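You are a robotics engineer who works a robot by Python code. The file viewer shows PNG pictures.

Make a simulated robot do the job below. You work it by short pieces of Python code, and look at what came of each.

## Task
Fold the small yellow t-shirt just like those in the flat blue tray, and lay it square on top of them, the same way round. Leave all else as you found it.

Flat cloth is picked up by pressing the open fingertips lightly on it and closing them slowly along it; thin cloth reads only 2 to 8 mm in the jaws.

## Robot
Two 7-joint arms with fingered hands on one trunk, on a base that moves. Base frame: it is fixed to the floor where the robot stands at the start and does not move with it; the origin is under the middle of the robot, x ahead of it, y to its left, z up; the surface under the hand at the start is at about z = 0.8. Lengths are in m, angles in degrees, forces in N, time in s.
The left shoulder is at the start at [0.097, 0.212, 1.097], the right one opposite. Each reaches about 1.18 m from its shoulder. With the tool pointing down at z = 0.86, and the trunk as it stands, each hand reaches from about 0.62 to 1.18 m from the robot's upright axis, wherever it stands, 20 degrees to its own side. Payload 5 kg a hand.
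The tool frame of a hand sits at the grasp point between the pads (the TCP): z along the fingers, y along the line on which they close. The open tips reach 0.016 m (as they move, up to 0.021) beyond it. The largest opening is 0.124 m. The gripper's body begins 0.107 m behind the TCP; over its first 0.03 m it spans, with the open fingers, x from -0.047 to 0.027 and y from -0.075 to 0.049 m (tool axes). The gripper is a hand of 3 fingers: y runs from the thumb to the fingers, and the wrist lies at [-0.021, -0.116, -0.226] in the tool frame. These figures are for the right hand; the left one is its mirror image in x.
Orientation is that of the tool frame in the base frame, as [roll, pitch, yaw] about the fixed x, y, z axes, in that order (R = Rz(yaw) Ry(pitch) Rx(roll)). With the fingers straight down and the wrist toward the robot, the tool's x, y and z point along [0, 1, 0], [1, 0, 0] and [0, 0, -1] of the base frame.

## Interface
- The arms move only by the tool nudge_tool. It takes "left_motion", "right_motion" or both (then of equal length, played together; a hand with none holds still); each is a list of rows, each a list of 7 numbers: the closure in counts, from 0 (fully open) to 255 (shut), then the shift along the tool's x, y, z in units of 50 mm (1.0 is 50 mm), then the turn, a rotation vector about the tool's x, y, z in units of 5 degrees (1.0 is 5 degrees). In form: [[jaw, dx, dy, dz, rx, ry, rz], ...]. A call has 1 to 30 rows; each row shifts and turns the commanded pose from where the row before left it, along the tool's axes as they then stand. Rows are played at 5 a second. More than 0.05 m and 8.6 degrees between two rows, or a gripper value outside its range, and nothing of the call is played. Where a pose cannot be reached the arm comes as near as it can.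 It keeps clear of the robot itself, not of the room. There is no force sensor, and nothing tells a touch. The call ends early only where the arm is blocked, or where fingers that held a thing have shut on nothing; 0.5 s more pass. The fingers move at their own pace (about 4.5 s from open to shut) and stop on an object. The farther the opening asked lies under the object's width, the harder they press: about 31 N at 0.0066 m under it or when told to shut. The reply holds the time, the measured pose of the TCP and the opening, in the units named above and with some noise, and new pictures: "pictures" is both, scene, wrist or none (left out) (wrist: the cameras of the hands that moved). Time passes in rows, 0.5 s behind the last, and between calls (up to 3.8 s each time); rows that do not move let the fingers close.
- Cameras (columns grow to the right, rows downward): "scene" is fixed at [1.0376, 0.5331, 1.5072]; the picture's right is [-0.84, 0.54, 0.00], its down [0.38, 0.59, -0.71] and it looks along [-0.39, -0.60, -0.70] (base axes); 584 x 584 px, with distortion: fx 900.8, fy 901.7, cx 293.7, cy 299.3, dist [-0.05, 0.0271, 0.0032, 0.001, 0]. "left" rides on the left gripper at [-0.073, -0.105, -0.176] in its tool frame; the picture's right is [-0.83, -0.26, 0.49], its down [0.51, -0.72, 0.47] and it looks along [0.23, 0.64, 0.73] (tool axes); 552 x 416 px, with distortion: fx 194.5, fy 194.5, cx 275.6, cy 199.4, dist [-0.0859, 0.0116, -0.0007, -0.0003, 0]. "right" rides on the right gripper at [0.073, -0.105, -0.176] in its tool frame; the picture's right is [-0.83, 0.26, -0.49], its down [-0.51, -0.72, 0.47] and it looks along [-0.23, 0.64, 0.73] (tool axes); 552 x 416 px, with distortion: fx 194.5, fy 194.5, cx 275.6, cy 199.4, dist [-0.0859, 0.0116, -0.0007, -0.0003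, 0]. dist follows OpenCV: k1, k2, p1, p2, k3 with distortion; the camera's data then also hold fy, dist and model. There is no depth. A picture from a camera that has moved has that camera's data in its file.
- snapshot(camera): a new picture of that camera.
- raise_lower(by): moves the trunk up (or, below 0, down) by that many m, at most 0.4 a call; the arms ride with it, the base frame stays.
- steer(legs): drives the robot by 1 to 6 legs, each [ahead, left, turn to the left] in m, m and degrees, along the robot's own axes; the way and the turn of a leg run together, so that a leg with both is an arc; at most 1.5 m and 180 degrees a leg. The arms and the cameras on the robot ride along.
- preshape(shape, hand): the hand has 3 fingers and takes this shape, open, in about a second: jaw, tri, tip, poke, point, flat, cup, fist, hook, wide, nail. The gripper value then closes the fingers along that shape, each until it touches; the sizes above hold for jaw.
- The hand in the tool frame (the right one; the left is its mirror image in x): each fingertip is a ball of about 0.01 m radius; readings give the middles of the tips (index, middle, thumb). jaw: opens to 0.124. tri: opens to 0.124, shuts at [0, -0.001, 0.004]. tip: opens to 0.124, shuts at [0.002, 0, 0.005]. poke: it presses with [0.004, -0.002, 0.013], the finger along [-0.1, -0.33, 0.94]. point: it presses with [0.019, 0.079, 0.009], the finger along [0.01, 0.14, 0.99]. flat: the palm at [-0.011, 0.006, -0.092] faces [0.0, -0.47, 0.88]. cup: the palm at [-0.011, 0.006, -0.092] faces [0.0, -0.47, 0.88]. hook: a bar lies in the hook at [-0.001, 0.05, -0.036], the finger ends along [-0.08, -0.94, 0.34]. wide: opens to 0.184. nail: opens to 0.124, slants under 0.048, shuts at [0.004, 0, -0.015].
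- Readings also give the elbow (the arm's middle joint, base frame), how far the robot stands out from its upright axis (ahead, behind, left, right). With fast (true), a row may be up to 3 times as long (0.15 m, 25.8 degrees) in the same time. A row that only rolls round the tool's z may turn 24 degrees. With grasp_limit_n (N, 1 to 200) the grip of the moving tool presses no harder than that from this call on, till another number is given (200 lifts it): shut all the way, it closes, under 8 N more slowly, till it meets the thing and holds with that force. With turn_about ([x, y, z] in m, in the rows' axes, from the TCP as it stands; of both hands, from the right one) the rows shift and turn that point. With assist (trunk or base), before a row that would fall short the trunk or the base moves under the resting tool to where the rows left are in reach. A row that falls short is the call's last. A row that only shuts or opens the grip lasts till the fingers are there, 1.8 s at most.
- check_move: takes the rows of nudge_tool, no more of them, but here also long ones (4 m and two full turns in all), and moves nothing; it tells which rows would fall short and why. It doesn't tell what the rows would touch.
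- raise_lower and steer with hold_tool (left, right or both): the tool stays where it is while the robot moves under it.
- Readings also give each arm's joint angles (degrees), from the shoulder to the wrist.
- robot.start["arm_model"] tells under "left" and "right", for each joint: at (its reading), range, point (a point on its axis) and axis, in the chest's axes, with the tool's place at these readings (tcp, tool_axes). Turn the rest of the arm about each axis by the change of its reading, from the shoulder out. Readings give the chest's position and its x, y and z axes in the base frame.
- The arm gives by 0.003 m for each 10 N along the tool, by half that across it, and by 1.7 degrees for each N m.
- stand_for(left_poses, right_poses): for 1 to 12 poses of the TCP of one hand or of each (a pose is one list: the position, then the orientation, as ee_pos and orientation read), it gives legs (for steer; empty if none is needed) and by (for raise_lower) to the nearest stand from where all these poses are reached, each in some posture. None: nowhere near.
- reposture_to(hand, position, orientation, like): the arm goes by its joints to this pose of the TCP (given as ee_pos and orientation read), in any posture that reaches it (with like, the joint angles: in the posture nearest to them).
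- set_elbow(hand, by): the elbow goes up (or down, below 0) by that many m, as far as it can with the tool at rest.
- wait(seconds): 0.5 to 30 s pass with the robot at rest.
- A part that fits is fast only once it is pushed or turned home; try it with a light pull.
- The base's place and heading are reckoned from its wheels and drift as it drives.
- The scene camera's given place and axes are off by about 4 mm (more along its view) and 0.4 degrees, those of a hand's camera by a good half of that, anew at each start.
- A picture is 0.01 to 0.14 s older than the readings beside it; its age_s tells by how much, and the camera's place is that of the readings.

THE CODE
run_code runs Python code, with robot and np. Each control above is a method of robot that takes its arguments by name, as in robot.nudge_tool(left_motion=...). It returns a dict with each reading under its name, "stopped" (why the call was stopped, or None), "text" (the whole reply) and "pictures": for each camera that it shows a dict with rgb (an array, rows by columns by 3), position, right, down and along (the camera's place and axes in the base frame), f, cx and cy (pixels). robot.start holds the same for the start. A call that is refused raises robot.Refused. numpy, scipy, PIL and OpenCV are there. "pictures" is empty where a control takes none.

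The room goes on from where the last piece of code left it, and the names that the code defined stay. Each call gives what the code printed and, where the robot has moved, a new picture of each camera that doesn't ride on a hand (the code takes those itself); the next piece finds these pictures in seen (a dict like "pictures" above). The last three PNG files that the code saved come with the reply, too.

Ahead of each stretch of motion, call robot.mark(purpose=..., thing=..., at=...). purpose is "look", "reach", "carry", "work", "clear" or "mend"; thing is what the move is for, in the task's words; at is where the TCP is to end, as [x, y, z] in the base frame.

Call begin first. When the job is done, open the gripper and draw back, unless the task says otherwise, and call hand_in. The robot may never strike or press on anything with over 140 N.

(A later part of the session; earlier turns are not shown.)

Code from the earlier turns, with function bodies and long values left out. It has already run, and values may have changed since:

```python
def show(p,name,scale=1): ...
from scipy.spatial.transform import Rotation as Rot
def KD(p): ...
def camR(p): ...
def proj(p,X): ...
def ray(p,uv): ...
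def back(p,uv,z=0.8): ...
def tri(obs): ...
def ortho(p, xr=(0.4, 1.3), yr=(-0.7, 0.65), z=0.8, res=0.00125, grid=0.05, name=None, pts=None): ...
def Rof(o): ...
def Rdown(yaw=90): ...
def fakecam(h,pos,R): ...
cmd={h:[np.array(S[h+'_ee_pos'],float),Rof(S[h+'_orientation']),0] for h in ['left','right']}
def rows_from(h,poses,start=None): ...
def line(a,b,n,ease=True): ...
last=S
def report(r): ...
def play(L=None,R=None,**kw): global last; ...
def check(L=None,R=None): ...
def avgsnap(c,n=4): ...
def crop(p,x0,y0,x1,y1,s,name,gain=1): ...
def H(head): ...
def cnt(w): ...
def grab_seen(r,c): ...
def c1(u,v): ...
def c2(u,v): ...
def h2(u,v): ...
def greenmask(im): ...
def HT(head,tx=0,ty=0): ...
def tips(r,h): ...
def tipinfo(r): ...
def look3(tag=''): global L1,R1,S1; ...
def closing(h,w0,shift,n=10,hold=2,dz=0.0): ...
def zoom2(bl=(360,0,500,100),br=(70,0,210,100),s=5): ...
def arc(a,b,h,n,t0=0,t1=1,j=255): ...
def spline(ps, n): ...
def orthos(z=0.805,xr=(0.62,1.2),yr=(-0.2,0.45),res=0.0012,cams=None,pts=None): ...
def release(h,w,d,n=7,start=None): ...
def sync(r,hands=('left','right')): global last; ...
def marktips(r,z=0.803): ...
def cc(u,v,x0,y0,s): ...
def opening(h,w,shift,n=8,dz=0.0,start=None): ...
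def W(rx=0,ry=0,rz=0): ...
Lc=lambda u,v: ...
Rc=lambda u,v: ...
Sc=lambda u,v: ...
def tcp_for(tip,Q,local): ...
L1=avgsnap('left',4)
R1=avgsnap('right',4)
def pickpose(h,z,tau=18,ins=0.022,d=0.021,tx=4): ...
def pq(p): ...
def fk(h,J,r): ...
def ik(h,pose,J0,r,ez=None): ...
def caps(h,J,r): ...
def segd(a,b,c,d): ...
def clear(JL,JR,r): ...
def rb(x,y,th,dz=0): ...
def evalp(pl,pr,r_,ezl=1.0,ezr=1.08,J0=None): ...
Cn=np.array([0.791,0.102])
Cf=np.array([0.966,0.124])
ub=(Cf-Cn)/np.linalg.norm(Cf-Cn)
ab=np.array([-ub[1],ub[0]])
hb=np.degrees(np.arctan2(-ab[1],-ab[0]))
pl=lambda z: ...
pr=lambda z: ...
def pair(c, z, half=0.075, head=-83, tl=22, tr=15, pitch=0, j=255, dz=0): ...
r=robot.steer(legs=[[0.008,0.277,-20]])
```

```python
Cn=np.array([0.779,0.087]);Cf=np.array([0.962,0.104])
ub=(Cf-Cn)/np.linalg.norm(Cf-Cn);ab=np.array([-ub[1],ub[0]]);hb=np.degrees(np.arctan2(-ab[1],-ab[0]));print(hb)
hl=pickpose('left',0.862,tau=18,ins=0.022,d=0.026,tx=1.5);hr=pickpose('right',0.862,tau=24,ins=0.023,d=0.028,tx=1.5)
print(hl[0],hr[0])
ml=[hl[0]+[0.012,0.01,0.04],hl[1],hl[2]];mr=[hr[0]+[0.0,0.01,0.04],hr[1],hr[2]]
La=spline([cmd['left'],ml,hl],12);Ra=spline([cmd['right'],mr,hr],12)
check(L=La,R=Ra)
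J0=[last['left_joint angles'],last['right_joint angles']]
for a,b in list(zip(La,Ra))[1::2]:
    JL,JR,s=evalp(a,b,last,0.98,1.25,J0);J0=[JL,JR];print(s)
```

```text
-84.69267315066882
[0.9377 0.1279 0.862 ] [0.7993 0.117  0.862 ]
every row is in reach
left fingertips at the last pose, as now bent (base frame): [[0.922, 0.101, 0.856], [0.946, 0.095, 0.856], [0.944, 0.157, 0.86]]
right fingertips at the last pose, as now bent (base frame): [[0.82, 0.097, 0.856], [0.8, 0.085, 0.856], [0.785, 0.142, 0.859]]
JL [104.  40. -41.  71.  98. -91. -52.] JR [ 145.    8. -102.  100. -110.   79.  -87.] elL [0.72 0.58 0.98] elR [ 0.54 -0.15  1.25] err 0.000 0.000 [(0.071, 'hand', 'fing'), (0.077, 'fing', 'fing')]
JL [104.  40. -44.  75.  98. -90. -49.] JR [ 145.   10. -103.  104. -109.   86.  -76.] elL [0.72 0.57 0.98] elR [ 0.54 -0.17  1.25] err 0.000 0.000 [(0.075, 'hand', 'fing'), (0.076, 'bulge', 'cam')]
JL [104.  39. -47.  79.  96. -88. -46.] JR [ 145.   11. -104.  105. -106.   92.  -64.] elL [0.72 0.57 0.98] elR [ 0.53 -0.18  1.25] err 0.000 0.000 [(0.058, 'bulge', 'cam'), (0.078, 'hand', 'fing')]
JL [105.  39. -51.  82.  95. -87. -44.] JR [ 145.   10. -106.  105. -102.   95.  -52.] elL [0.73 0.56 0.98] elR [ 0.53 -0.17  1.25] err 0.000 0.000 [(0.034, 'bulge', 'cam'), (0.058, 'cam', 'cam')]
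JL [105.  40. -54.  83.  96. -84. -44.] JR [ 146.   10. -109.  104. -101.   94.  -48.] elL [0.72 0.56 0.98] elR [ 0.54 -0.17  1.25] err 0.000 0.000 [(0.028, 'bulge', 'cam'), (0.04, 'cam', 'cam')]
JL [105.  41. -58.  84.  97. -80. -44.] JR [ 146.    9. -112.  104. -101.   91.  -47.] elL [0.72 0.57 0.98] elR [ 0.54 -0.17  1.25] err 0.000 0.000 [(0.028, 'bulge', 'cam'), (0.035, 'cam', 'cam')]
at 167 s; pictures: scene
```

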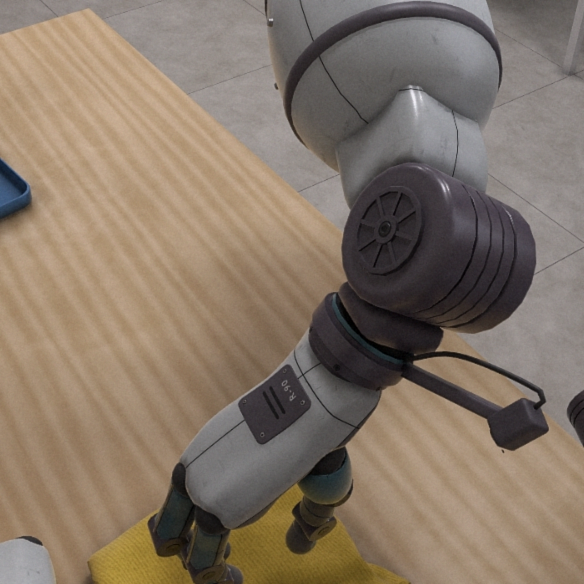

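```python
robot.mark(purpose='reach',thing='small yellow t-shirt',at=[0.938,0.128,0.815])
r=play(L=La,R=Ra)
look3(); marktips(r,z=0.812)
```

```text
left [0.9372, 0.1277, 0.862] [-178.6, -0.1, -12.7] w 0.0487 err mm [-0.5 -0.2  0. ] J [99.7, 37.7, -48.6, 84.2, 91.2, -85.6, -43.7] elb [0.717, 0.5549, 0.946]
right [0.799, 0.1168, 0.8618] [-178.5, 0.0, 29.4] w 0.0456 err mm [-0.3 -0.2 -0.2] J [142.5, 10.4, -108.8, 104.6, -103.9, 94.9, -47.4] elb [0.5399, -0.177, 1.2252]
t 170.1 stopped None chest [0.1888, 0.2383, 1.109] base [0.1119, 0.2665, -20.9]
at 170 s; pictures: scene, l.png, r.png, c1.png
```

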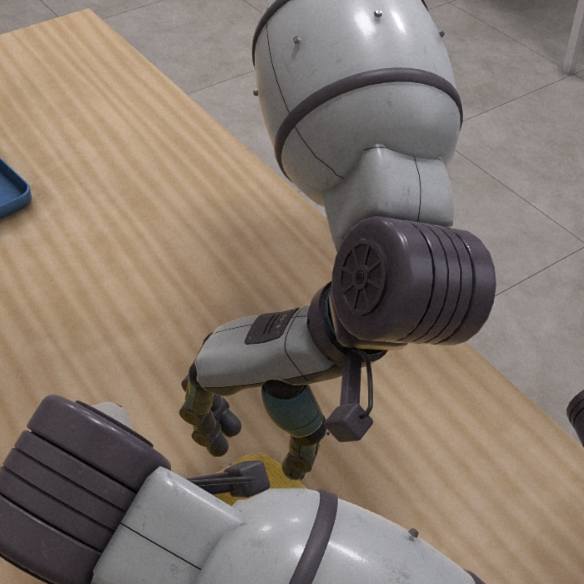

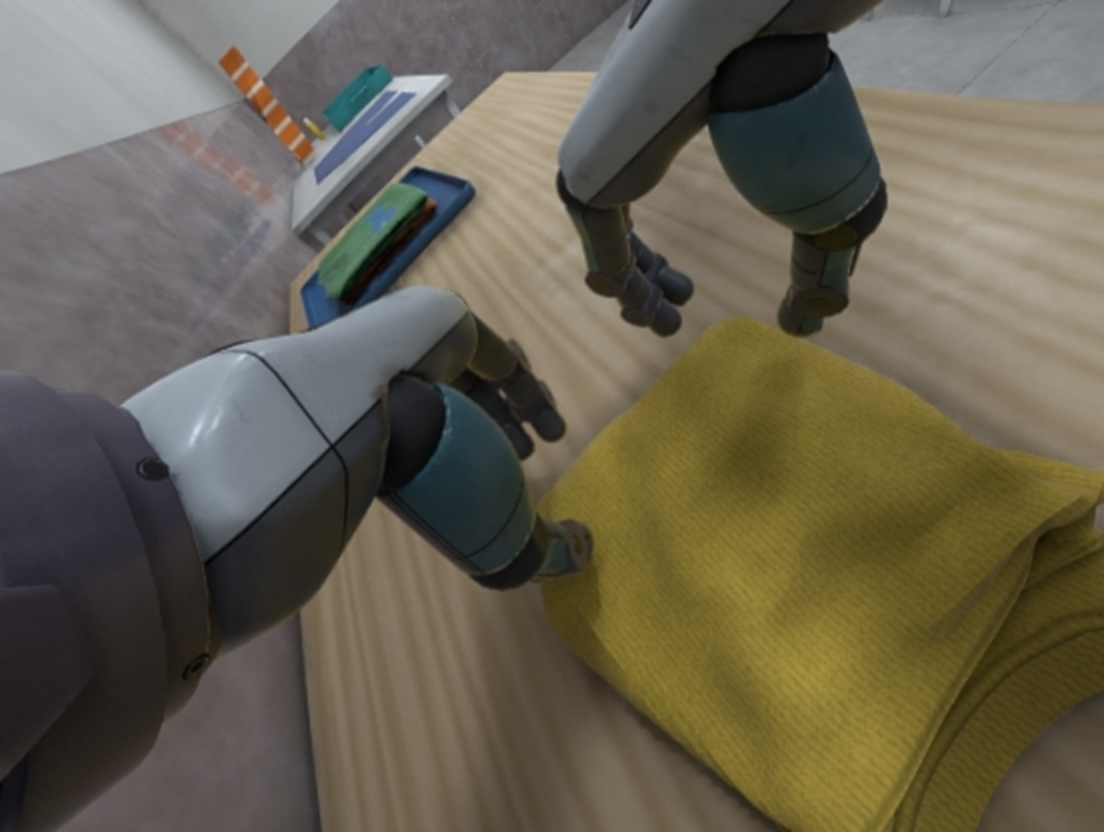

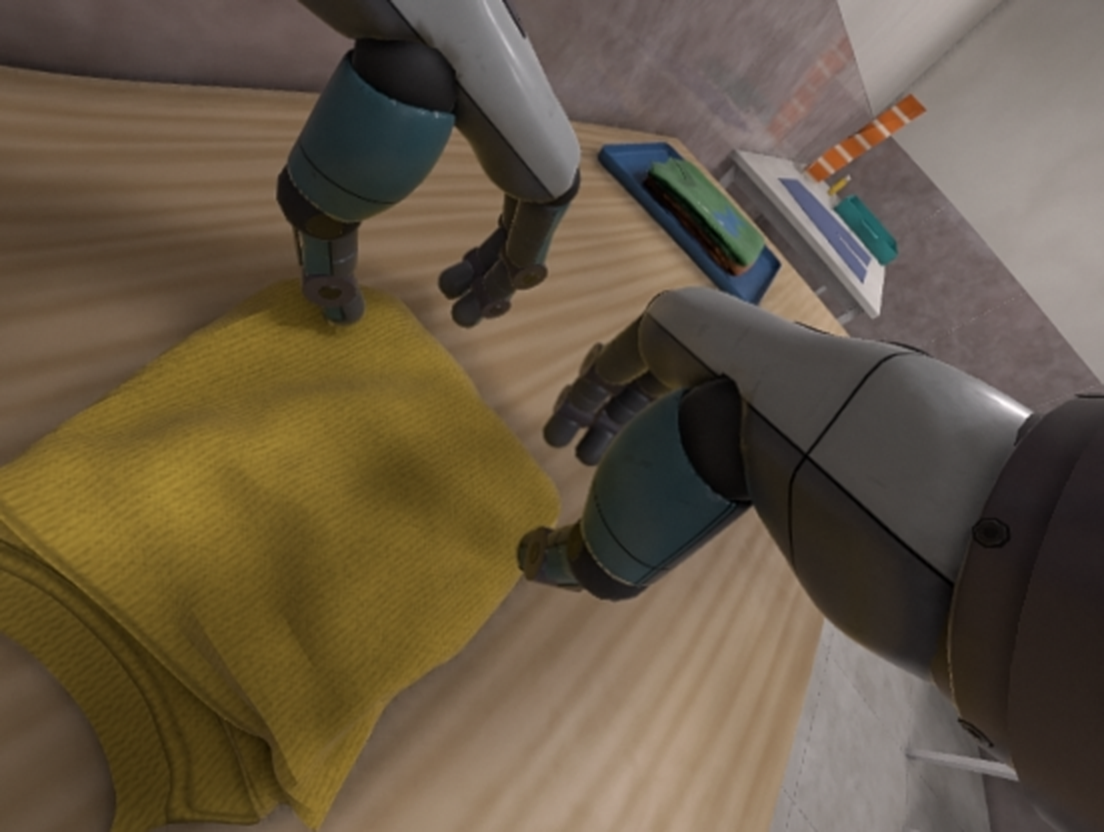

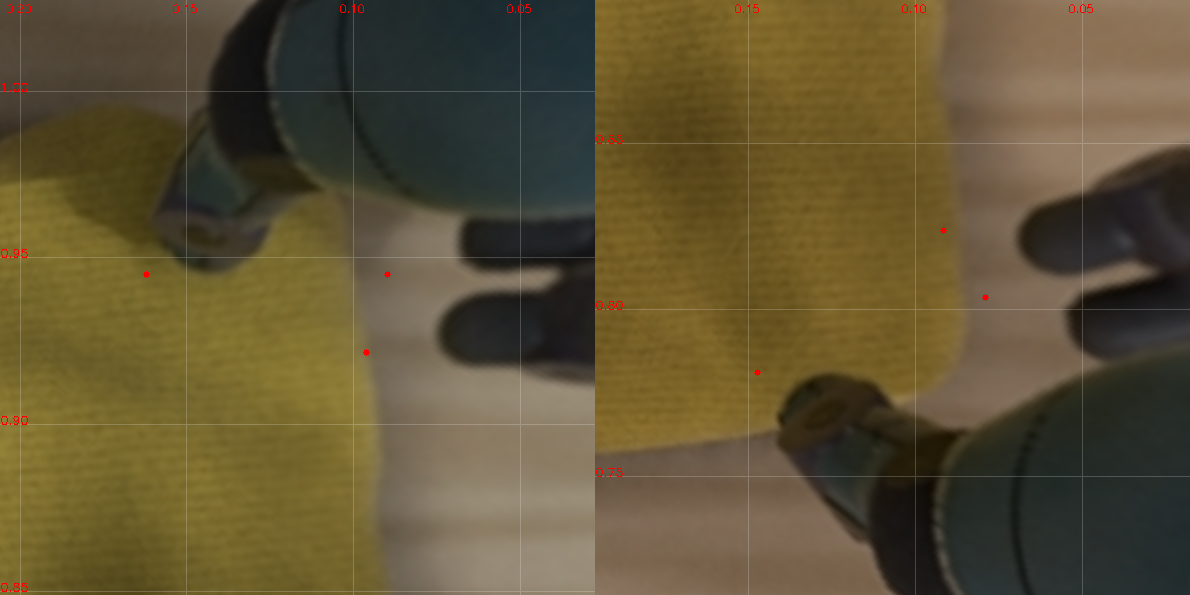

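```python
robot.mark(purpose='reach',thing='small yellow t-shirt',at=[0.938,0.125,0.815])
dl=[np.r_[hl[0][:2]+[0.001,-0.003],0.8145],hl[1],hl[2]];dr=[np.r_[hr[0][:2]+[0.001,-0.008],0.8128],hr[1],hr[2]]
r=play(L=line(cmd['left'],dl,7),R=line(cmd['right'],dr,7))
tipinfo(r) if True else None
look3()
```

```text
left [0.938, 0.1241, 0.8197] [-178.2, -0.2, -12.7] w 0.0507 err mm [-0.7 -0.8  5.2] J [97.3, 37.4, -50.0, 83.4, 89.8, -82.8, -45.6] elb [0.7109, 0.555, 0.93]
right [0.8002, 0.1091, 0.8157] [-178.7, -0.2, 29.4] w 0.0459 err mm [-0.1  0.1  2.9] J [139.3, 10.2, -111.4, 104.2, -107.7, 92.9, -45.9] elb [0.5471, -0.179, 1.1979]
t 171.9 stopped None chest [0.1873, 0.2386, 1.1093] base [0.1118, 0.2665, -20.9]
   left tool [[-0.0084, 0.0346, 0.0048], [0.016, 0.0355, 0.0046], [0.0002, -0.0353, 0.0035]] z [0.8138 0.814  0.8173]
   right tool [[0.0091, 0.0343, 0.0049], [-0.0145, 0.0352, 0.005], [-0.0005, -0.0354, 0.0035]] z [0.8101 0.8099 0.813 ]
at 172 s; pictures: scene, l.png, r.png
```

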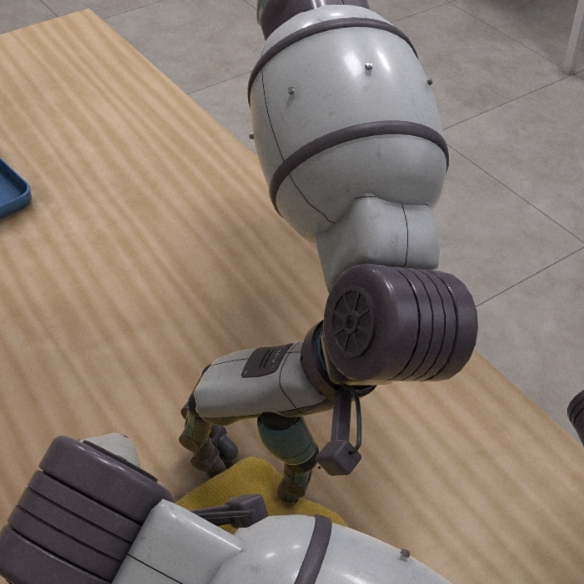

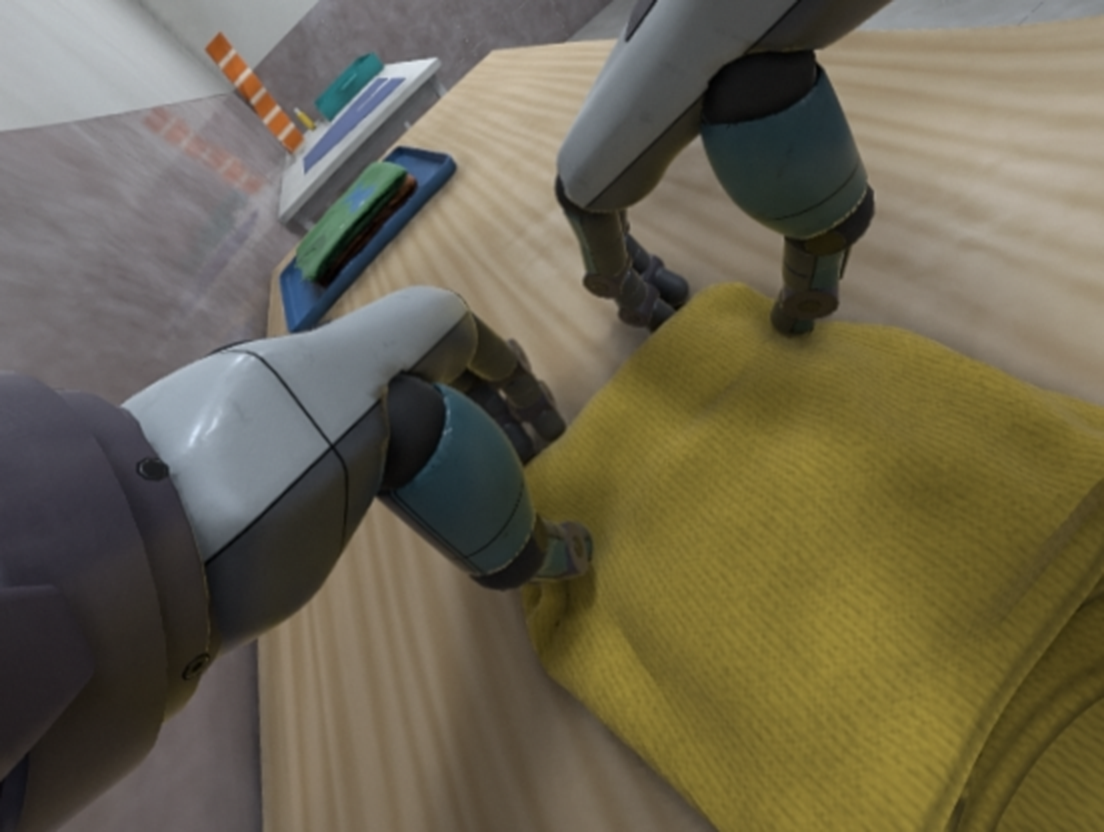

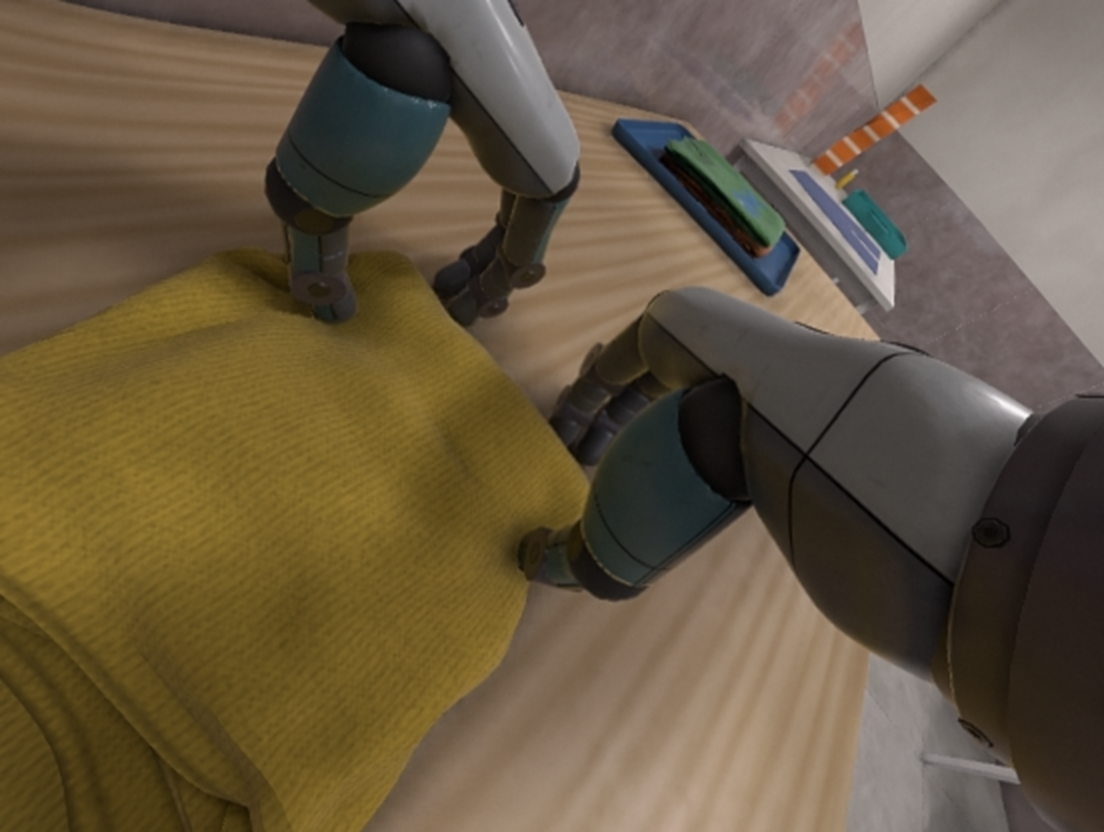

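```python
robot.mark(purpose='reach',thing='small yellow t-shirt',at=[0.941,0.14,0.815])
r=play(L=closing('left',0.05,-0.015,n=11),R=closing('right',0.05,-0.015,n=11))
tipinfo(r)
look3()
```

```text
left [0.9403, 0.1381, 0.8194] [-178.9, -0.1, -12.7] w 0.0109 err mm [-1.7 -1.4  4.9] J [96.6, 38.6, -49.1, 83.6, 90.8, -83.0, -46.7] elb [0.7071, 0.5648, 0.9289]
right [0.7928, 0.1225, 0.8151] [-178.5, -0.2, 29.4] w 0.0076 err mm [-0.2  0.4  2.3] J [139.1, 9.2, -110.9, 104.9, -107.1, 93.7, -44.4] elb [0.5509, -0.1721, 1.1971]
t 175.0 stopped None chest [0.1878, 0.2384, 1.1091] base [0.1118, 0.2665, -20.9]
   left tool [[-0.0066, 0.0164, 0.0047], [0.0158, 0.0136, 0.0039], [-0.0005, -0.0091, 0.0007]] z [0.8144 0.8153 0.8189]
   right tool [[0.0076, 0.013, 0.0049], [-0.0146, 0.0134, 0.0044], [0.0014, -0.0076, 0.0012]] z [0.8099 0.8103 0.8141]
at 175 s; pictures: scene, l.png, r.png
```

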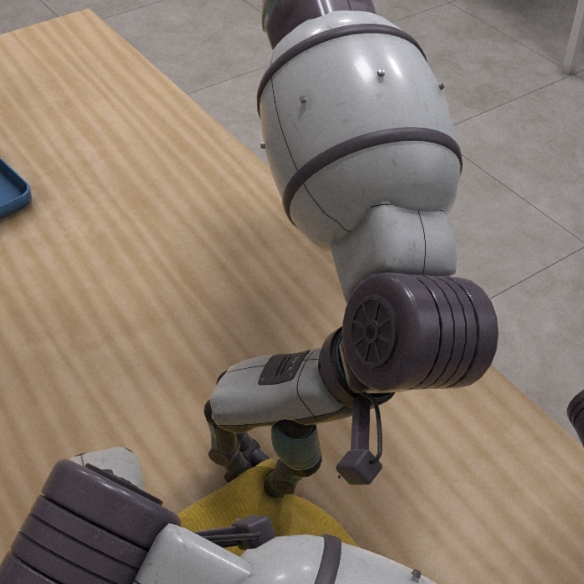

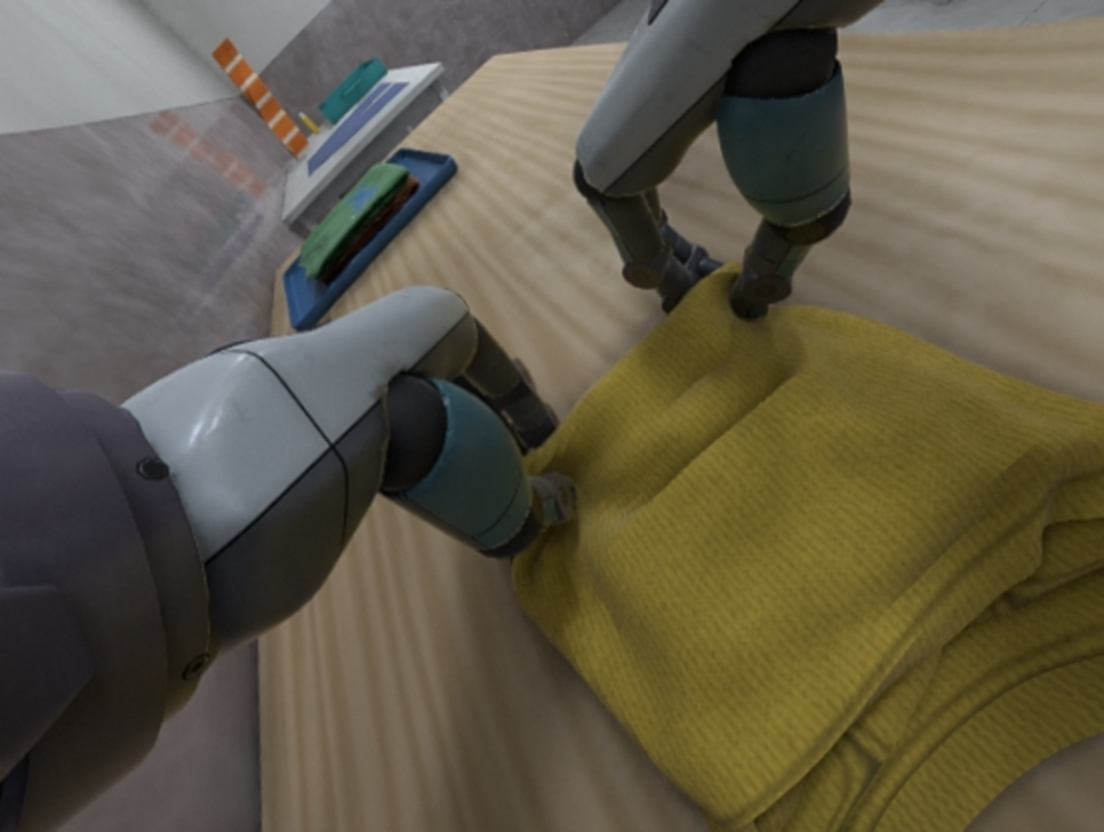

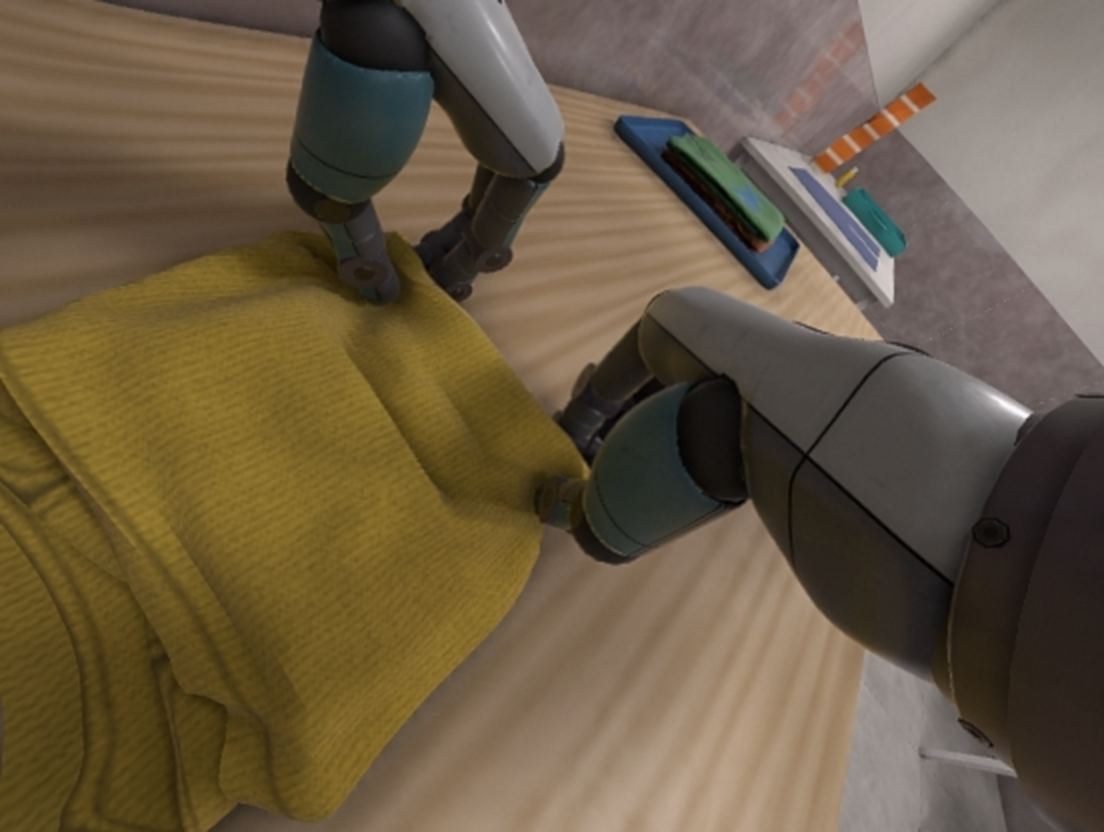

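```python
orthos(z=0.815,xr=(0.7,1.05),yr=(0.05,0.40),res=0.0006,cams=[L1,R1])
crop(L1,310,110,430,200,8,'c2.png',gain=1.3)
crop(R1,140,90,260,180,8,'c3.png',gain=1.3)
```

```text
at 175 s; pictures: c1.png, c2.png, c3.png
```

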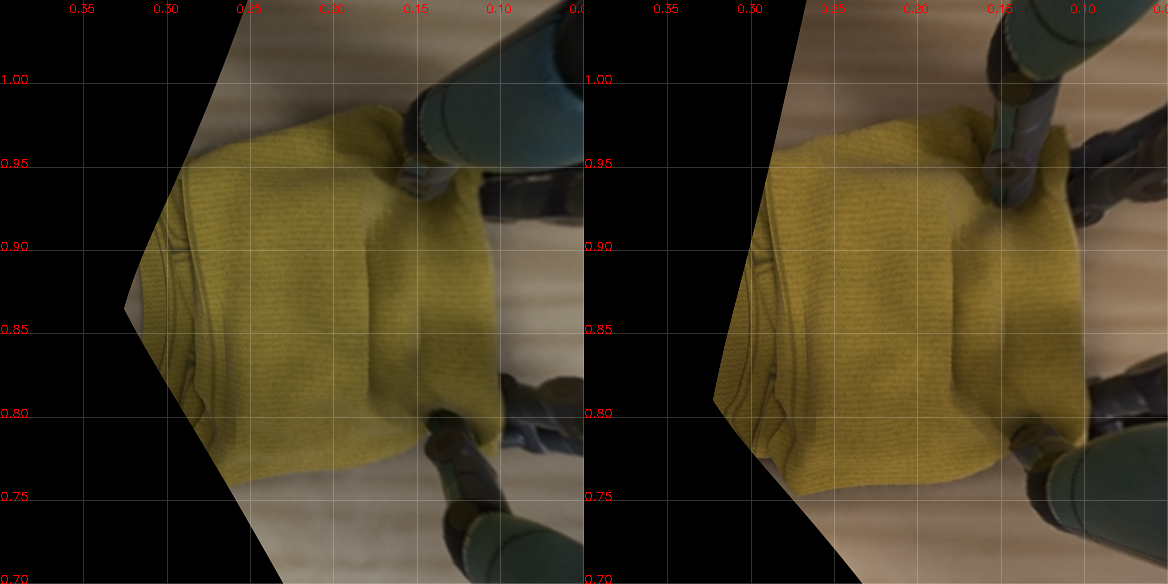

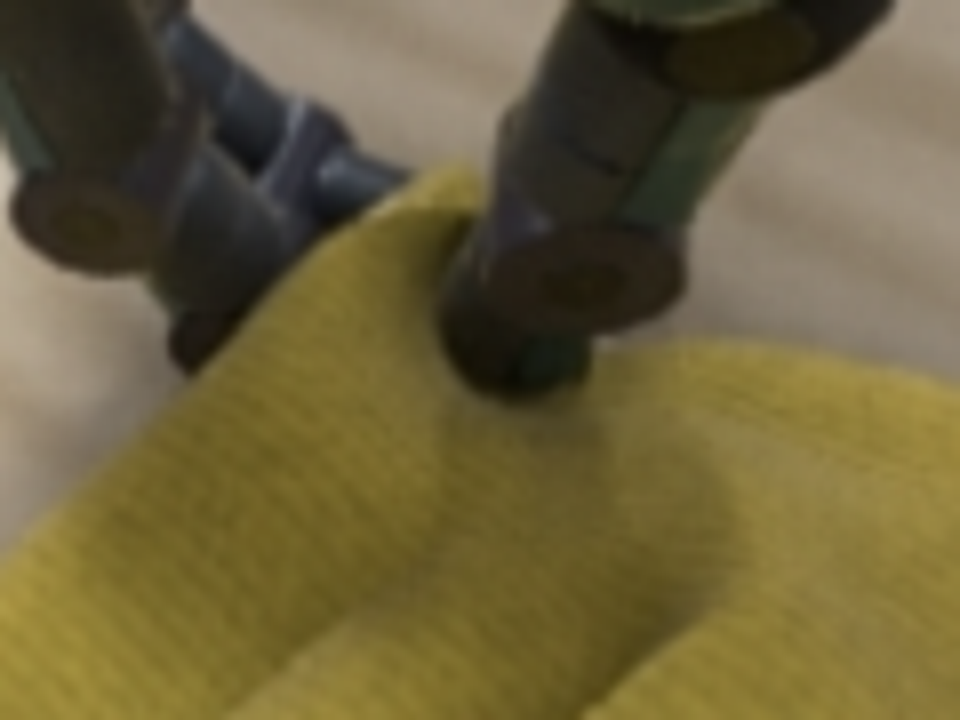

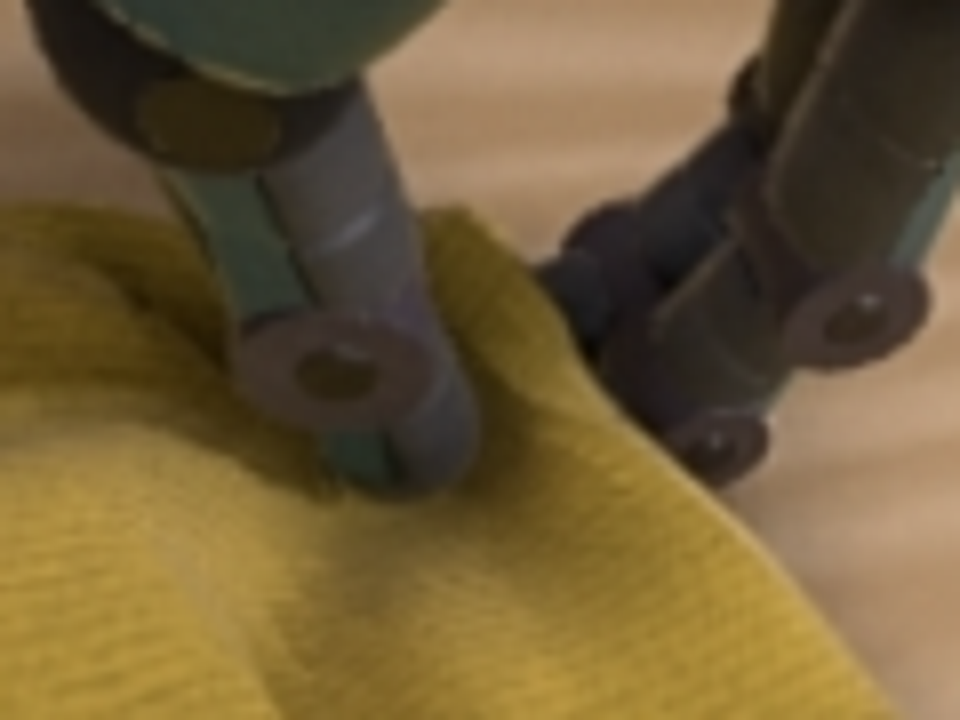

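```python
G0={h:[cmd[h][0].copy(),cmd[h][1],255] for h in ('left','right')}
G0['left'][0][2]=0.817;G0['right'][0][2]=0.815
c0=(G0['left'][0]+G0['right'][0])/2; dv=G0['left'][0]-G0['right'][0]
hp0=np.degrees(np.arctan2(dv[1],dv[0]))-90; print(c0,np.linalg.norm(dv),hp0)
def pp(c,head,pitch=0,grow=0,j=255,roll=0):
    # rigid pair; pitch>0: fingers point toward the heading
    l0=np.array([np.cos(np.radians(hp0+90)),np.sin(np.radians(hp0+90)),0]); f0=np.array([l0[1],-l0[0],0])
    Q=W(rz=head-hp0)*Rot.from_rotvec(f0*np.radians(roll))*Rot.from_rotvec(-l0*np.radians(pitch))
    out=[]
    for h,s in (('left',1),('right',-1)):
        out.append([np.array(c,float)+Q.apply(G0[h][0]-c0+s*l0*grow/2),Q*G0[h][1],j])
    return out
def ppath(keys,n):
    # keys: rows x,y,z,head,pitch
    from scipy.interpolate import PchipInterpolator
    K=np.array(keys,float); d=np.linalg.norm(np.diff(K[:,:3],axis=0),axis=1)+np.abs(np.diff(K[:,3]))*0.002+np.abs(np.diff(K[:,4]))*0.001+1e-5
    d=np.r_[0,np.cumsum(d)];d/=d[-1]; cs=PchipInterpolator(d,K); Ls=[];Rs=[]
    for i in range(1,n+1):
        t=i/n; s=min(1,0.4*t+0.6*(0.5-0.5*np.cos(np.pi*t))); k=cs(s); a,b=pp(k[:3],k[3],k[4]); Ls.append(a);Rs.append(b)
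    return Ls,Rs
print(pp([0.9,0,1.1],0,30)[0][1].apply([0,0,1]))
keys=[[*c0,hp0,0],[c0[0]-0.001,c0[1]+0.012,0.86,hp0,0],[c0[0]-0.002,c0[1]+0.045,0.94,hp0,0],[c0[0],c0[1]+0.05,1.02,hp0+6,4],[0.885,0.13,1.09,hp0+30,14],[0.92,0.03,1.12,-25,25]]
LL,RL=ppath(keys,30)
check(L=LL,R=RL)
J0=[last['left_joint angles'],last['right_joint angles']]
for k,(a,b) in enumerate(zip(LL,RL)):
    if k%3==2:
        dz=a[0][2]-0.815
        JL,JR,s=evalp(a,b,last,0.93+0.45*dz,min(1.3,1.2+0.5*dz),J0);J0=[JL,JR];print(a[0].round(2),s)
```

```text
[0.8675 0.1308 0.816 ] 0.1500418445313988 -83.34015430057681
[ 0.4784  0.0087 -0.8781]
every row is in reach
left fingertips at the last pose, as now bent (base frame): [[0.959, 0.081, 1.122], [0.972, 0.099, 1.125], [0.945, 0.103, 1.117]]
right fingertips at the last pose, as now bent (base frame): [[0.902, -0.032, 1.119], [0.9, -0.054, 1.123], [0.881, -0.038, 1.116]]
[0.94 0.15 0.85] JL [ 99.  40. -49.  84.  92. -85. -46.] JR [ 141.    9. -109.  105. -104.   95.  -45.] elL [0.71 0.57 0.94] elR [ 0.55 -0.17  1.22] err 0.000 0.000 [(0.03, 'bulge', 'cam'), (0.046, 'cam', 'cam')]
[0.94 0.16 0.89] JL [101.  41. -48.  85.  94. -87. -44.] JR [ 144.    8. -106.  104. -101.   97.  -46.] elL [0.71 0.58 0.96] elR [ 0.55 -0.16  1.24] err 0.000 0.000 [(0.03, 'bulge', 'cam'), (0.046, 'cam', 'cam')]
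[0.94 0.18 0.94] JL [105.  42. -47.  85.  97. -91. -43.] JR [ 147.    6. -103.  102.  -97.  100.  -48.] elL [0.72 0.59 0.99] elR [ 0.54 -0.14  1.26] err 0.000 0.000 [(0.029, 'bulge', 'cam'), (0.046, 'cam', 'cam')]
[0.94 0.19 1.  ] JL [108.  44. -46.  86.  99. -91. -39.] JR [ 151.    7. -100.  101.  -97.  103.  -54.] elL [0.72 0.6  1.01] elR [ 0.53 -0.14  1.29] err 0.000 0.000 [(0.041, 'bulge', 'cam'), (0.046, 'cam', 'cam')]
[0.94 0.2  1.05] JL [111.  47. -46.  89.  99. -85. -30.] JR [ 151.    9.  -96.  102. -102.  105.  -66.] elL [0.71 0.62 1.04] elR [ 0.52 -0.16  1.3 ] err 0.000 0.000 [(0.046, 'cam', 'cam'), (0.067, 'bulge', 'cam')]
[0.94 0.18 1.08] JL [113.  50. -48.  95.  93. -76. -15.] JR [ 151.   16.  -95.  106. -111.  100.  -82.] elL [0.71 0.64 1.05] elR [ 0.49 -0.21  1.3 ] err 0.000 0.000 [(0.046, 'cam', 'cam'), (0.073, 'hand', 'hand')]
[0.95 0.16 1.1 ] JL [115.  51. -50. 101.  83. -71.  -0.] JR [ 152.   23.  -96.  108. -116.   90.  -94.] elL [0.7  0.65 1.06] elR [ 0.46 -0.25  1.3 ] err 0.000 0.000 [(0.046, 'cam', 'cam'), (0.073, 'hand', 'hand')]
[0.95 0.14 1.11] JL [116.  50. -52. 105.  71. -70.  13.] JR [ 154.   28.  -99.  109. -120.   79. -104.] elL [0.71 0.64 1.06] elR [ 0.42 -0.29  1.3 ] err 0.000 0.000 [(0.046, 'cam', 'cam'), (0.073, 'hand', 'hand')]
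[0.95 0.12 1.12] JL [117.  47. -54. 107.  61. -71.  24.] JR [ 155.   33. -102.  108. -121.   68. -111.] elL [0.72 0.62 1.07] elR [ 0.39 -0.31  1.3 ] err 0.000 0.000 [(0.046, 'cam', 'cam'), (0.073, 'hand', 'hand')]
[0.95 0.1  1.12] JL [117.  45. -55. 108.  54. -74.  30.] JR [ 156.   35. -105.  107. -122.   60. -115.] elL [0.72 0.6  1.07] elR [ 0.38 -0.32  1.3 ] err 0.000 0.000 [(0.046, 'cam', 'cam'), (0.073, 'hand', 'hand')]
at 175 s; pictures: scene
```

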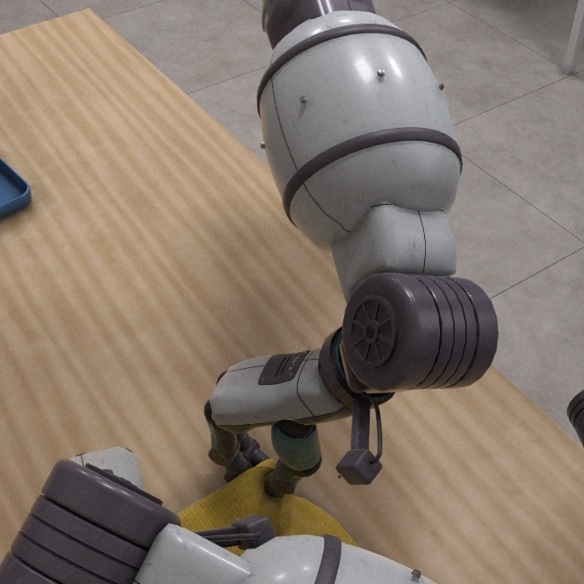

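```python
for h in ('left','right'): print(h,[j['range'] for j in robot.start['arm_model'][h]['joints']] if 'joints' in robot.start['arm_model'][h] else robot.start['arm_model'][h].keys())
keys=[[*c0,hp0,0],[c0[0],c0[1]+0.012,0.86,hp0,0],[c0[0]+0.002,c0[1]+0.025,0.94,hp0,0],[c0[0]+0.01,c0[1]+0.01,1.02,hp0+4,2],[0.905,0.07,1.09,hp0+27,12],[0.945,-0.04,1.125,-25,25]]
LL,RL=ppath(keys,30)
check(L=LL,R=RL)
J0=[last['left_joint angles'],last['right_joint angles']]
for k,(a,b) in enumerate(zip(LL,RL)):
    if k%3==2:
        dz=a[0][2]-0.815
        JL,JR,s=evalp(a,b,last,0.93+0.45*dz,min(1.28,1.2+0.5*dz),J0);J0=[JL,JR]
        wy=max(fk('left',ik('left',a,JL,last,ez),last)[0][3][1] for ez in (0.95,1.05,1.15,1.25))
        print(a[0].round(2),s,'worst y %.3f'%wy)
```

```text
left dict_keys(['at', 'range', 'point', 'axis', 'slides', 'tcp', 'tool_axes'])
right dict_keys(['at', 'range', 'point', 'axis', 'slides', 'tcp', 'tool_axes'])
every row is in reach
left fingertips at the last pose, as now bent (base frame): [[0.984, 0.01, 1.127], [0.997, 0.029, 1.13], [0.97, 0.033, 1.122]]
right fingertips at the last pose, as now bent (base frame): [[0.928, -0.101, 1.123], [0.925, -0.124, 1.128], [0.906, -0.107, 1.121]]
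[0.94 0.15 0.85] JL [ 99.  40. -49.  84.  92. -85. -46.] JR [ 141.    9. -109.  105. -104.   95.  -45.] elL [0.71 0.57 0.94] elR [ 0.55 -0.17  1.22] err 0.000 0.000 [(0.03, 'bulge', 'cam'), (0.046, 'cam', 'cam')] worst y 0.605
[0.94 0.16 0.89] JL [102.  40. -48.  84.  94. -88. -44.] JR [ 144.    8. -106.  104. -101.   97.  -47.] elL [0.72 0.57 0.97] elR [ 0.54 -0.16  1.24] err 0.000 0.000 [(0.03, 'bulge', 'cam'), (0.046, 'cam', 'cam')] worst y 0.612
[0.94 0.16 0.95] JL [106.  40. -47.  83.  96. -92. -42.] JR [ 148.    9. -103.  103.  -98.  100.  -50.] elL [0.73 0.57 0.99] elR [ 0.53 -0.16  1.27] err 0.000 0.000 [(0.03, 'bulge', 'cam'), (0.046, 'cam', 'cam')] worst y 0.615
[0.95 0.16 1.02] JL [110.  39. -46.  82.  96. -93. -38.] JR [149.  11. -98. 101. -99. 104. -58.] elL [0.73 0.56 1.02] elR [ 0.52 -0.17  1.28] err 0.000 0.000 [(0.041, 'bulge', 'cam'), (0.046, 'cam', 'cam')] worst y 0.609
[0.96 0.14 1.06] JL [113.  39. -46.  83.  94. -88. -29.] JR [ 149.   15.  -94.  102. -105.  105.  -72.] elL [0.74 0.56 1.04] elR [ 0.5  -0.2   1.28] err 0.000 0.000 [(0.046, 'cam', 'cam'), (0.068, 'bulge', 'cam')] worst y 0.613
[0.97 0.12 1.09] JL [115.  41. -49.  88.  88. -79. -16.] JR [ 149.   22.  -94.  104. -113.   98.  -88.] elL [0.73 0.57 1.05] elR [ 0.47 -0.25  1.28] err 0.000 0.000 [(0.046, 'cam', 'cam'), (0.073, 'hand', 'hand')] worst y 0.625
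[0.97 0.09 1.11] JL [116.  41. -51.  93.  79. -73.  -2.] JR [ 151.   28.  -96.  105. -117.   87. -101.] elL [0.73 0.57 1.06] elR [ 0.44 -0.29  1.28] err 0.000 0.000 [(0.046, 'cam', 'cam'), (0.073, 'hand', 'hand')] worst y 0.626
[0.97 0.07 1.12] JL [118.  40. -53.  96.  68. -71.  12.] JR [ 152.   33.  -98.  104. -120.   75. -111.] elL [0.74 0.56 1.07] elR [ 0.4  -0.31  1.28] err 0.000 0.000 [(0.046, 'cam', 'cam'), (0.073, 'hand', 'hand')] worst y 0.615
[0.98 0.04 1.12] JL [118.  38. -55.  99.  58. -72.  23.] JR [ 153.   36. -102.  103. -120.   64. -119.] elL [0.74 0.55 1.07] elR [ 0.38 -0.33  1.28] err 0.000 0.000 [(0.046, 'cam', 'cam'), (0.073, 'hand', 'hand')] worst y 0.597
[0.98 0.03 1.13] JL [119.  36. -56. 100.  50. -74.  30.] JR [ 154.   38. -104.  102. -120.   56. -124.] elL [0.75 0.53 1.07] elR [ 0.36 -0.34  1.28] err 0.000 0.000 [(0.046, 'cam', 'cam'), (0.073, 'hand', 'hand')] worst y 0.580
at 175 s; pictures: scene
```

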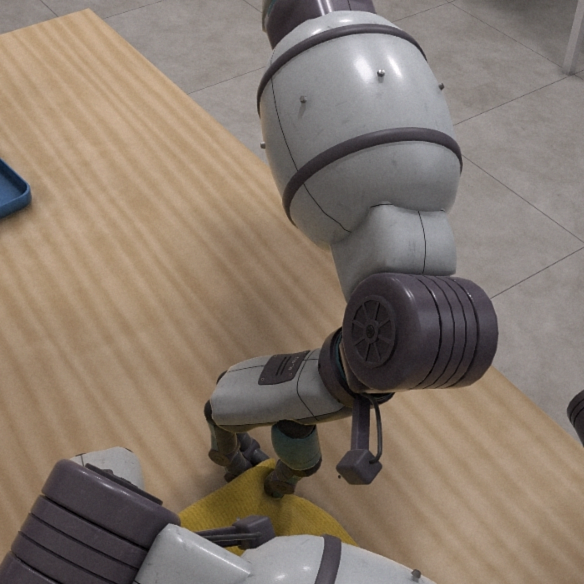

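```python
for h in ('left','right'): print(h,robot.start['arm_model'][h]['range'])
# lay-down postures at a trial stand
for st in [(0.10,-0.62,10),(0.12,-0.58,5),(0.12,-0.52,0)]:
    rr=rb(*st); print(st)
    J0=[np.array([119,36,-56,100,50,-74,30.]),np.array([154,38,-104,102,-120,56,-124.])]
    u=np.array([np.cos(np.radians(10.5)),np.sin(np.radians(10.5))]); C=np.array([1.005,-0.497])
    for s_,z,pt in [(0.0,1.125,25),(0.14,1.08,25),(0.05,0.99,32),(-0.1,0.865,40)]:
        a,b=pp([*(C+u*s_),z],10.5,pt)
        for ez in (1.0,1.2):
            JL,JR,s=evalp(a,b,rr,ez,ez,J0); print(s_,z,s)
```

```text
left [[-66.0, 170.0], [-23.0, 147.0], [-147.0, 147.0], [2.0, 144.0], [-164.0, 164.0], [-115.0, 115.0], [-172.0, 172.0]]
right [[-66.0, 170.0], [-23.0, 147.0], [-147.0, 147.0], [2.0, 144.0], [-164.0, 164.0], [-115.0, 115.0], [-172.0, 172.0]]
(0.1, -0.62, 10)
0.0 1.125 JL [110.  22. -41.  96.  35. -86.  25.] JR [ 109.   29.  -39.   96. -137.   82. -163.] elL [ 0.57 -0.16  1.  ] elR [ 0.68 -0.95  1.  ] err 0.000 0.000 [(0.046, 'cam', 'cam'), (0.073, 'hand', 'hand')]
0.0 1.125 JL [140.  35. -86.  96.  55. -63.  48.] JR [ 141.   43.  -88.   96. -118.   56. -142.] elL [ 0.51 -0.08  1.2 ] elR [ 0.64 -1.04  1.2 ] err 0.000 0.000 [(0.046, 'cam', 'cam'), (0.073, 'hand', 'hand')]
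0.14 1.08 JL [110.  13. -38.  70.  30. -71.  12.] JR [ 110.   19.  -36.   71. -142.   69. -177.] elL [ 0.6  -0.23  1.  ] elR [ 0.7  -0.86  1.  ] err 0.000 0.000 [(0.046, 'cam', 'cam'), (0.073, 'hand', 'hand')]
0.14 1.08 JL [139.  25. -95.  70.  62. -48.  38.] JR [ 140.   31.  -96.   71. -110.   43. -154.] elL [ 0.56 -0.15  1.2 ] elR [ 0.68 -0.95  1.2 ] err 0.000 0.000 [(0.046, 'cam', 'cam'), (0.073, 'hand', 'hand')]
0.05 0.99 JL [110.  32. -64.  95.  29. -62.  41.] JR [ 109.   39.  -62.   96. -144.   56. -149.] elL [ 0.53 -0.1   1.  ] elR [ 0.66 -1.01  1.  ] err 0.000 0.000 [(0.046, 'cam', 'cam'), (0.073, 'hand', 'hand')]
0.05 0.99 JL [ 141.   34. -108.   95.   36.  -47.   70.] JR [ 143.   41. -110.   96. -141.   38. -118.] elL [ 0.51 -0.09  1.2 ] elR [ 0.65 -1.03  1.2 ] err 0.000 0.000 [(0.046, 'cam', 'cam'), (0.073, 'hand', 'hand')]
-0.1 0.865 JL [110.  43. -88. 120.   3. -66.  72.] JR [ 107.   53.  -84.  121. -175.   55. -115.] elL [ 0.46 -0.03  1.  ] elR [ 0.59 -1.11  1.  ] err 0.000 0.000 [(0.046, 'cam', 'cam'), (0.073, 'hand', 'hand')]
-0.1 0.865 JL [ 143.   35. -127.  120.    4.  -65.  103.] JR [ 146.   45. -131.  121. -182.   54.  -79.] elL [ 0.5  -0.08  1.2 ] elR [ 0.63 -1.06  1.2 ] err 0.000 0.000 [(0.046, 'cam', 'cam'), (0.073, 'hand', 'hand')]
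(0.12, -0.58, 5)
0.0 1.125 JL [109.  27. -42. 102.  34. -90.  30.] JR [ 109.   28.  -40.   98. -135.   81. -163.] elL [ 0.61 -0.13  1.  ] elR [ 0.67 -0.95  1.  ] err 0.000 0.000 [(0.046, 'cam', 'cam'), (0.073, 'hand', 'hand')]
0.0 1.125 JL [140.  40. -86. 102.  53. -68.  53.] JR [ 141.   41.  -87.   98. -117.   55. -144.] elL [ 0.55 -0.05  1.2 ] elR [ 0.63 -1.04  1.2 ] err 0.000 0.000 [(0.046, 'cam', 'cam'), (0.073, 'hand', 'hand')]
0.14 1.08 JL [110.  21. -42.  79.  31. -74.  20.] JR [ 110.   17.  -39.   73. -139.   69. -177.] elL [ 0.63 -0.18  1.  ] elR [ 0.7  -0.86  1.  ] err 0.000 0.000 [(0.046, 'cam', 'cam'), (0.073, 'hand', 'hand')]
0.14 1.08 JL [140.  32. -95.  79.  57. -52.  45.] JR [ 140.   29.  -95.   73. -109.   42. -155.] elL [ 0.59 -0.1   1.2 ] elR [ 0.67 -0.95  1.2 ] err 0.000 0.000 [(0.046, 'cam', 'cam'), (0.073, 'hand', 'hand')]
0.05 0.99 JL [109.  37. -64. 102.  27. -67.  45.] JR [ 109.   37.  -63.   97. -142.   55. -150.] elL [ 0.56 -0.07  1.  ] elR [ 0.65 -1.01  1.  ] err 0.000 0.000 [(0.046, 'cam', 'cam'), (0.073, 'hand', 'hand')]
0.05 0.99 JL [ 142.   39. -108.  102.   34.  -53.   73.] JR [ 142.   39. -109.   97. -141.   37. -120.] elL [ 0.55 -0.06  1.2 ] elR [ 0.64 -1.02  1.2 ] err 0.000 0.000 [(0.046, 'cam', 'cam'), (0.073, 'hand', 'hand')]
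-0.1 0.865 JL [110.  46. -88. 125.   1. -73.  74.] JR [ 108.   52.  -85.  123. -175.   53. -116.] elL [ 0.51 -0.01  1.  ] elR [ 0.57 -1.11  1.  ] err 0.000 0.000 [(0.046, 'cam', 'cam'), (0.073, 'hand', 'hand')]
-0.1 0.865 JL [ 144.   38. -128.  125.    5.  -72.  104.] JR [ 145.   43. -130.  123. -184.   52.  -79.] elL [ 0.56 -0.06  1.2 ] elR [ 0.61 -1.06  1.2 ] err 0.000 0.000 [(0.046, 'cam', 'cam'), (0.073, 'hand', 'hand')]
(0.12, -0.52, 0)
0.0 1.125 JL [109.  28. -42. 104.  31. -94.  33.] JR [ 109.   27.  -40.   96. -132.   79. -168.] elL [ 0.64 -0.11  1.  ] elR [ 0.64 -0.93  1.  ] err 0.000 0.000 [(0.046, 'cam', 'cam'), (0.073, 'hand', 'hand')]
0.0 1.125 JL [141.  41. -85. 104.  51. -73.  57.] JR [ 141.   40.  -87.   96. -113.   52. -149.] elL [ 0.59 -0.02  1.2 ] elR [ 0.59 -1.01  1.2 ] err 0.000 0.000 [(0.046, 'cam', 'cam'), (0.073, 'hand', 'hand')]
0.14 1.08 JL [110.  23. -43.  82.  29. -77.  25.] JR [ 110.   14.  -37.   70. -137.   68. -182.] elL [ 0.65 -0.14  1.  ] elR [ 0.68 -0.83  1.  ] err 0.000 0.000 [(0.046, 'cam', 'cam'), (0.073, 'hand', 'hand')]
0.14 1.08 JL [140.  34. -95.  82.  54. -57.  50.] JR [ 139.   27.  -95.   70. -103.   40. -162.] elL [ 0.62 -0.07  1.2 ] elR [ 0.65 -0.92  1.2 ] err 0.000 0.000 [(0.046, 'cam', 'cam'), (0.073, 'hand', 'hand')]
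0.05 0.99 JL [109.  38. -64. 104.  24. -72.  49.] JR [ 110.   36.  -63.   96. -138.   52. -155.] elL [ 0.6  -0.04  1.  ] elR [ 0.61 -0.98  1.  ] err 0.000 0.000 [(0.046, 'cam', 'cam'), (0.073, 'hand', 'hand')]
0.05 0.99 JL [ 142.   40. -108.  104.   33.  -59.   76.] JR [ 142.   37. -109.   96. -137.   32. -124.] elL [ 0.59 -0.03  1.2 ] elR [ 0.6 -1.   1.2] err 0.000 0.000 [(0.046, 'cam', 'cam'), (0.073, 'hand', 'hand')]
-0.1 0.865 JL [110.  45. -89. 127.   1. -80.  76.] JR [ 107.   52.  -84.  121. -173.   46. -119.] elL [0.57 0.01 1.  ] elR [ 0.52 -1.09  1.  ] err 0.000 0.000 [(0.046, 'cam', 'cam'), (0.073, 'hand', 'hand')]
-0.1 0.865 JL [ 143.   36. -127.  127.    8.  -78.  105.] JR [ 146.   44. -131.  121. -187.   46.  -79.] elL [ 0.61 -0.05  1.2 ] elR [ 0.57 -1.04  1.2 ] err 0.000 0.000 [(0.046, 'cam', 'cam'), (0.073, 'hand', 'hand')]
at 175 s; pictures: none, as the robot has not moved
```

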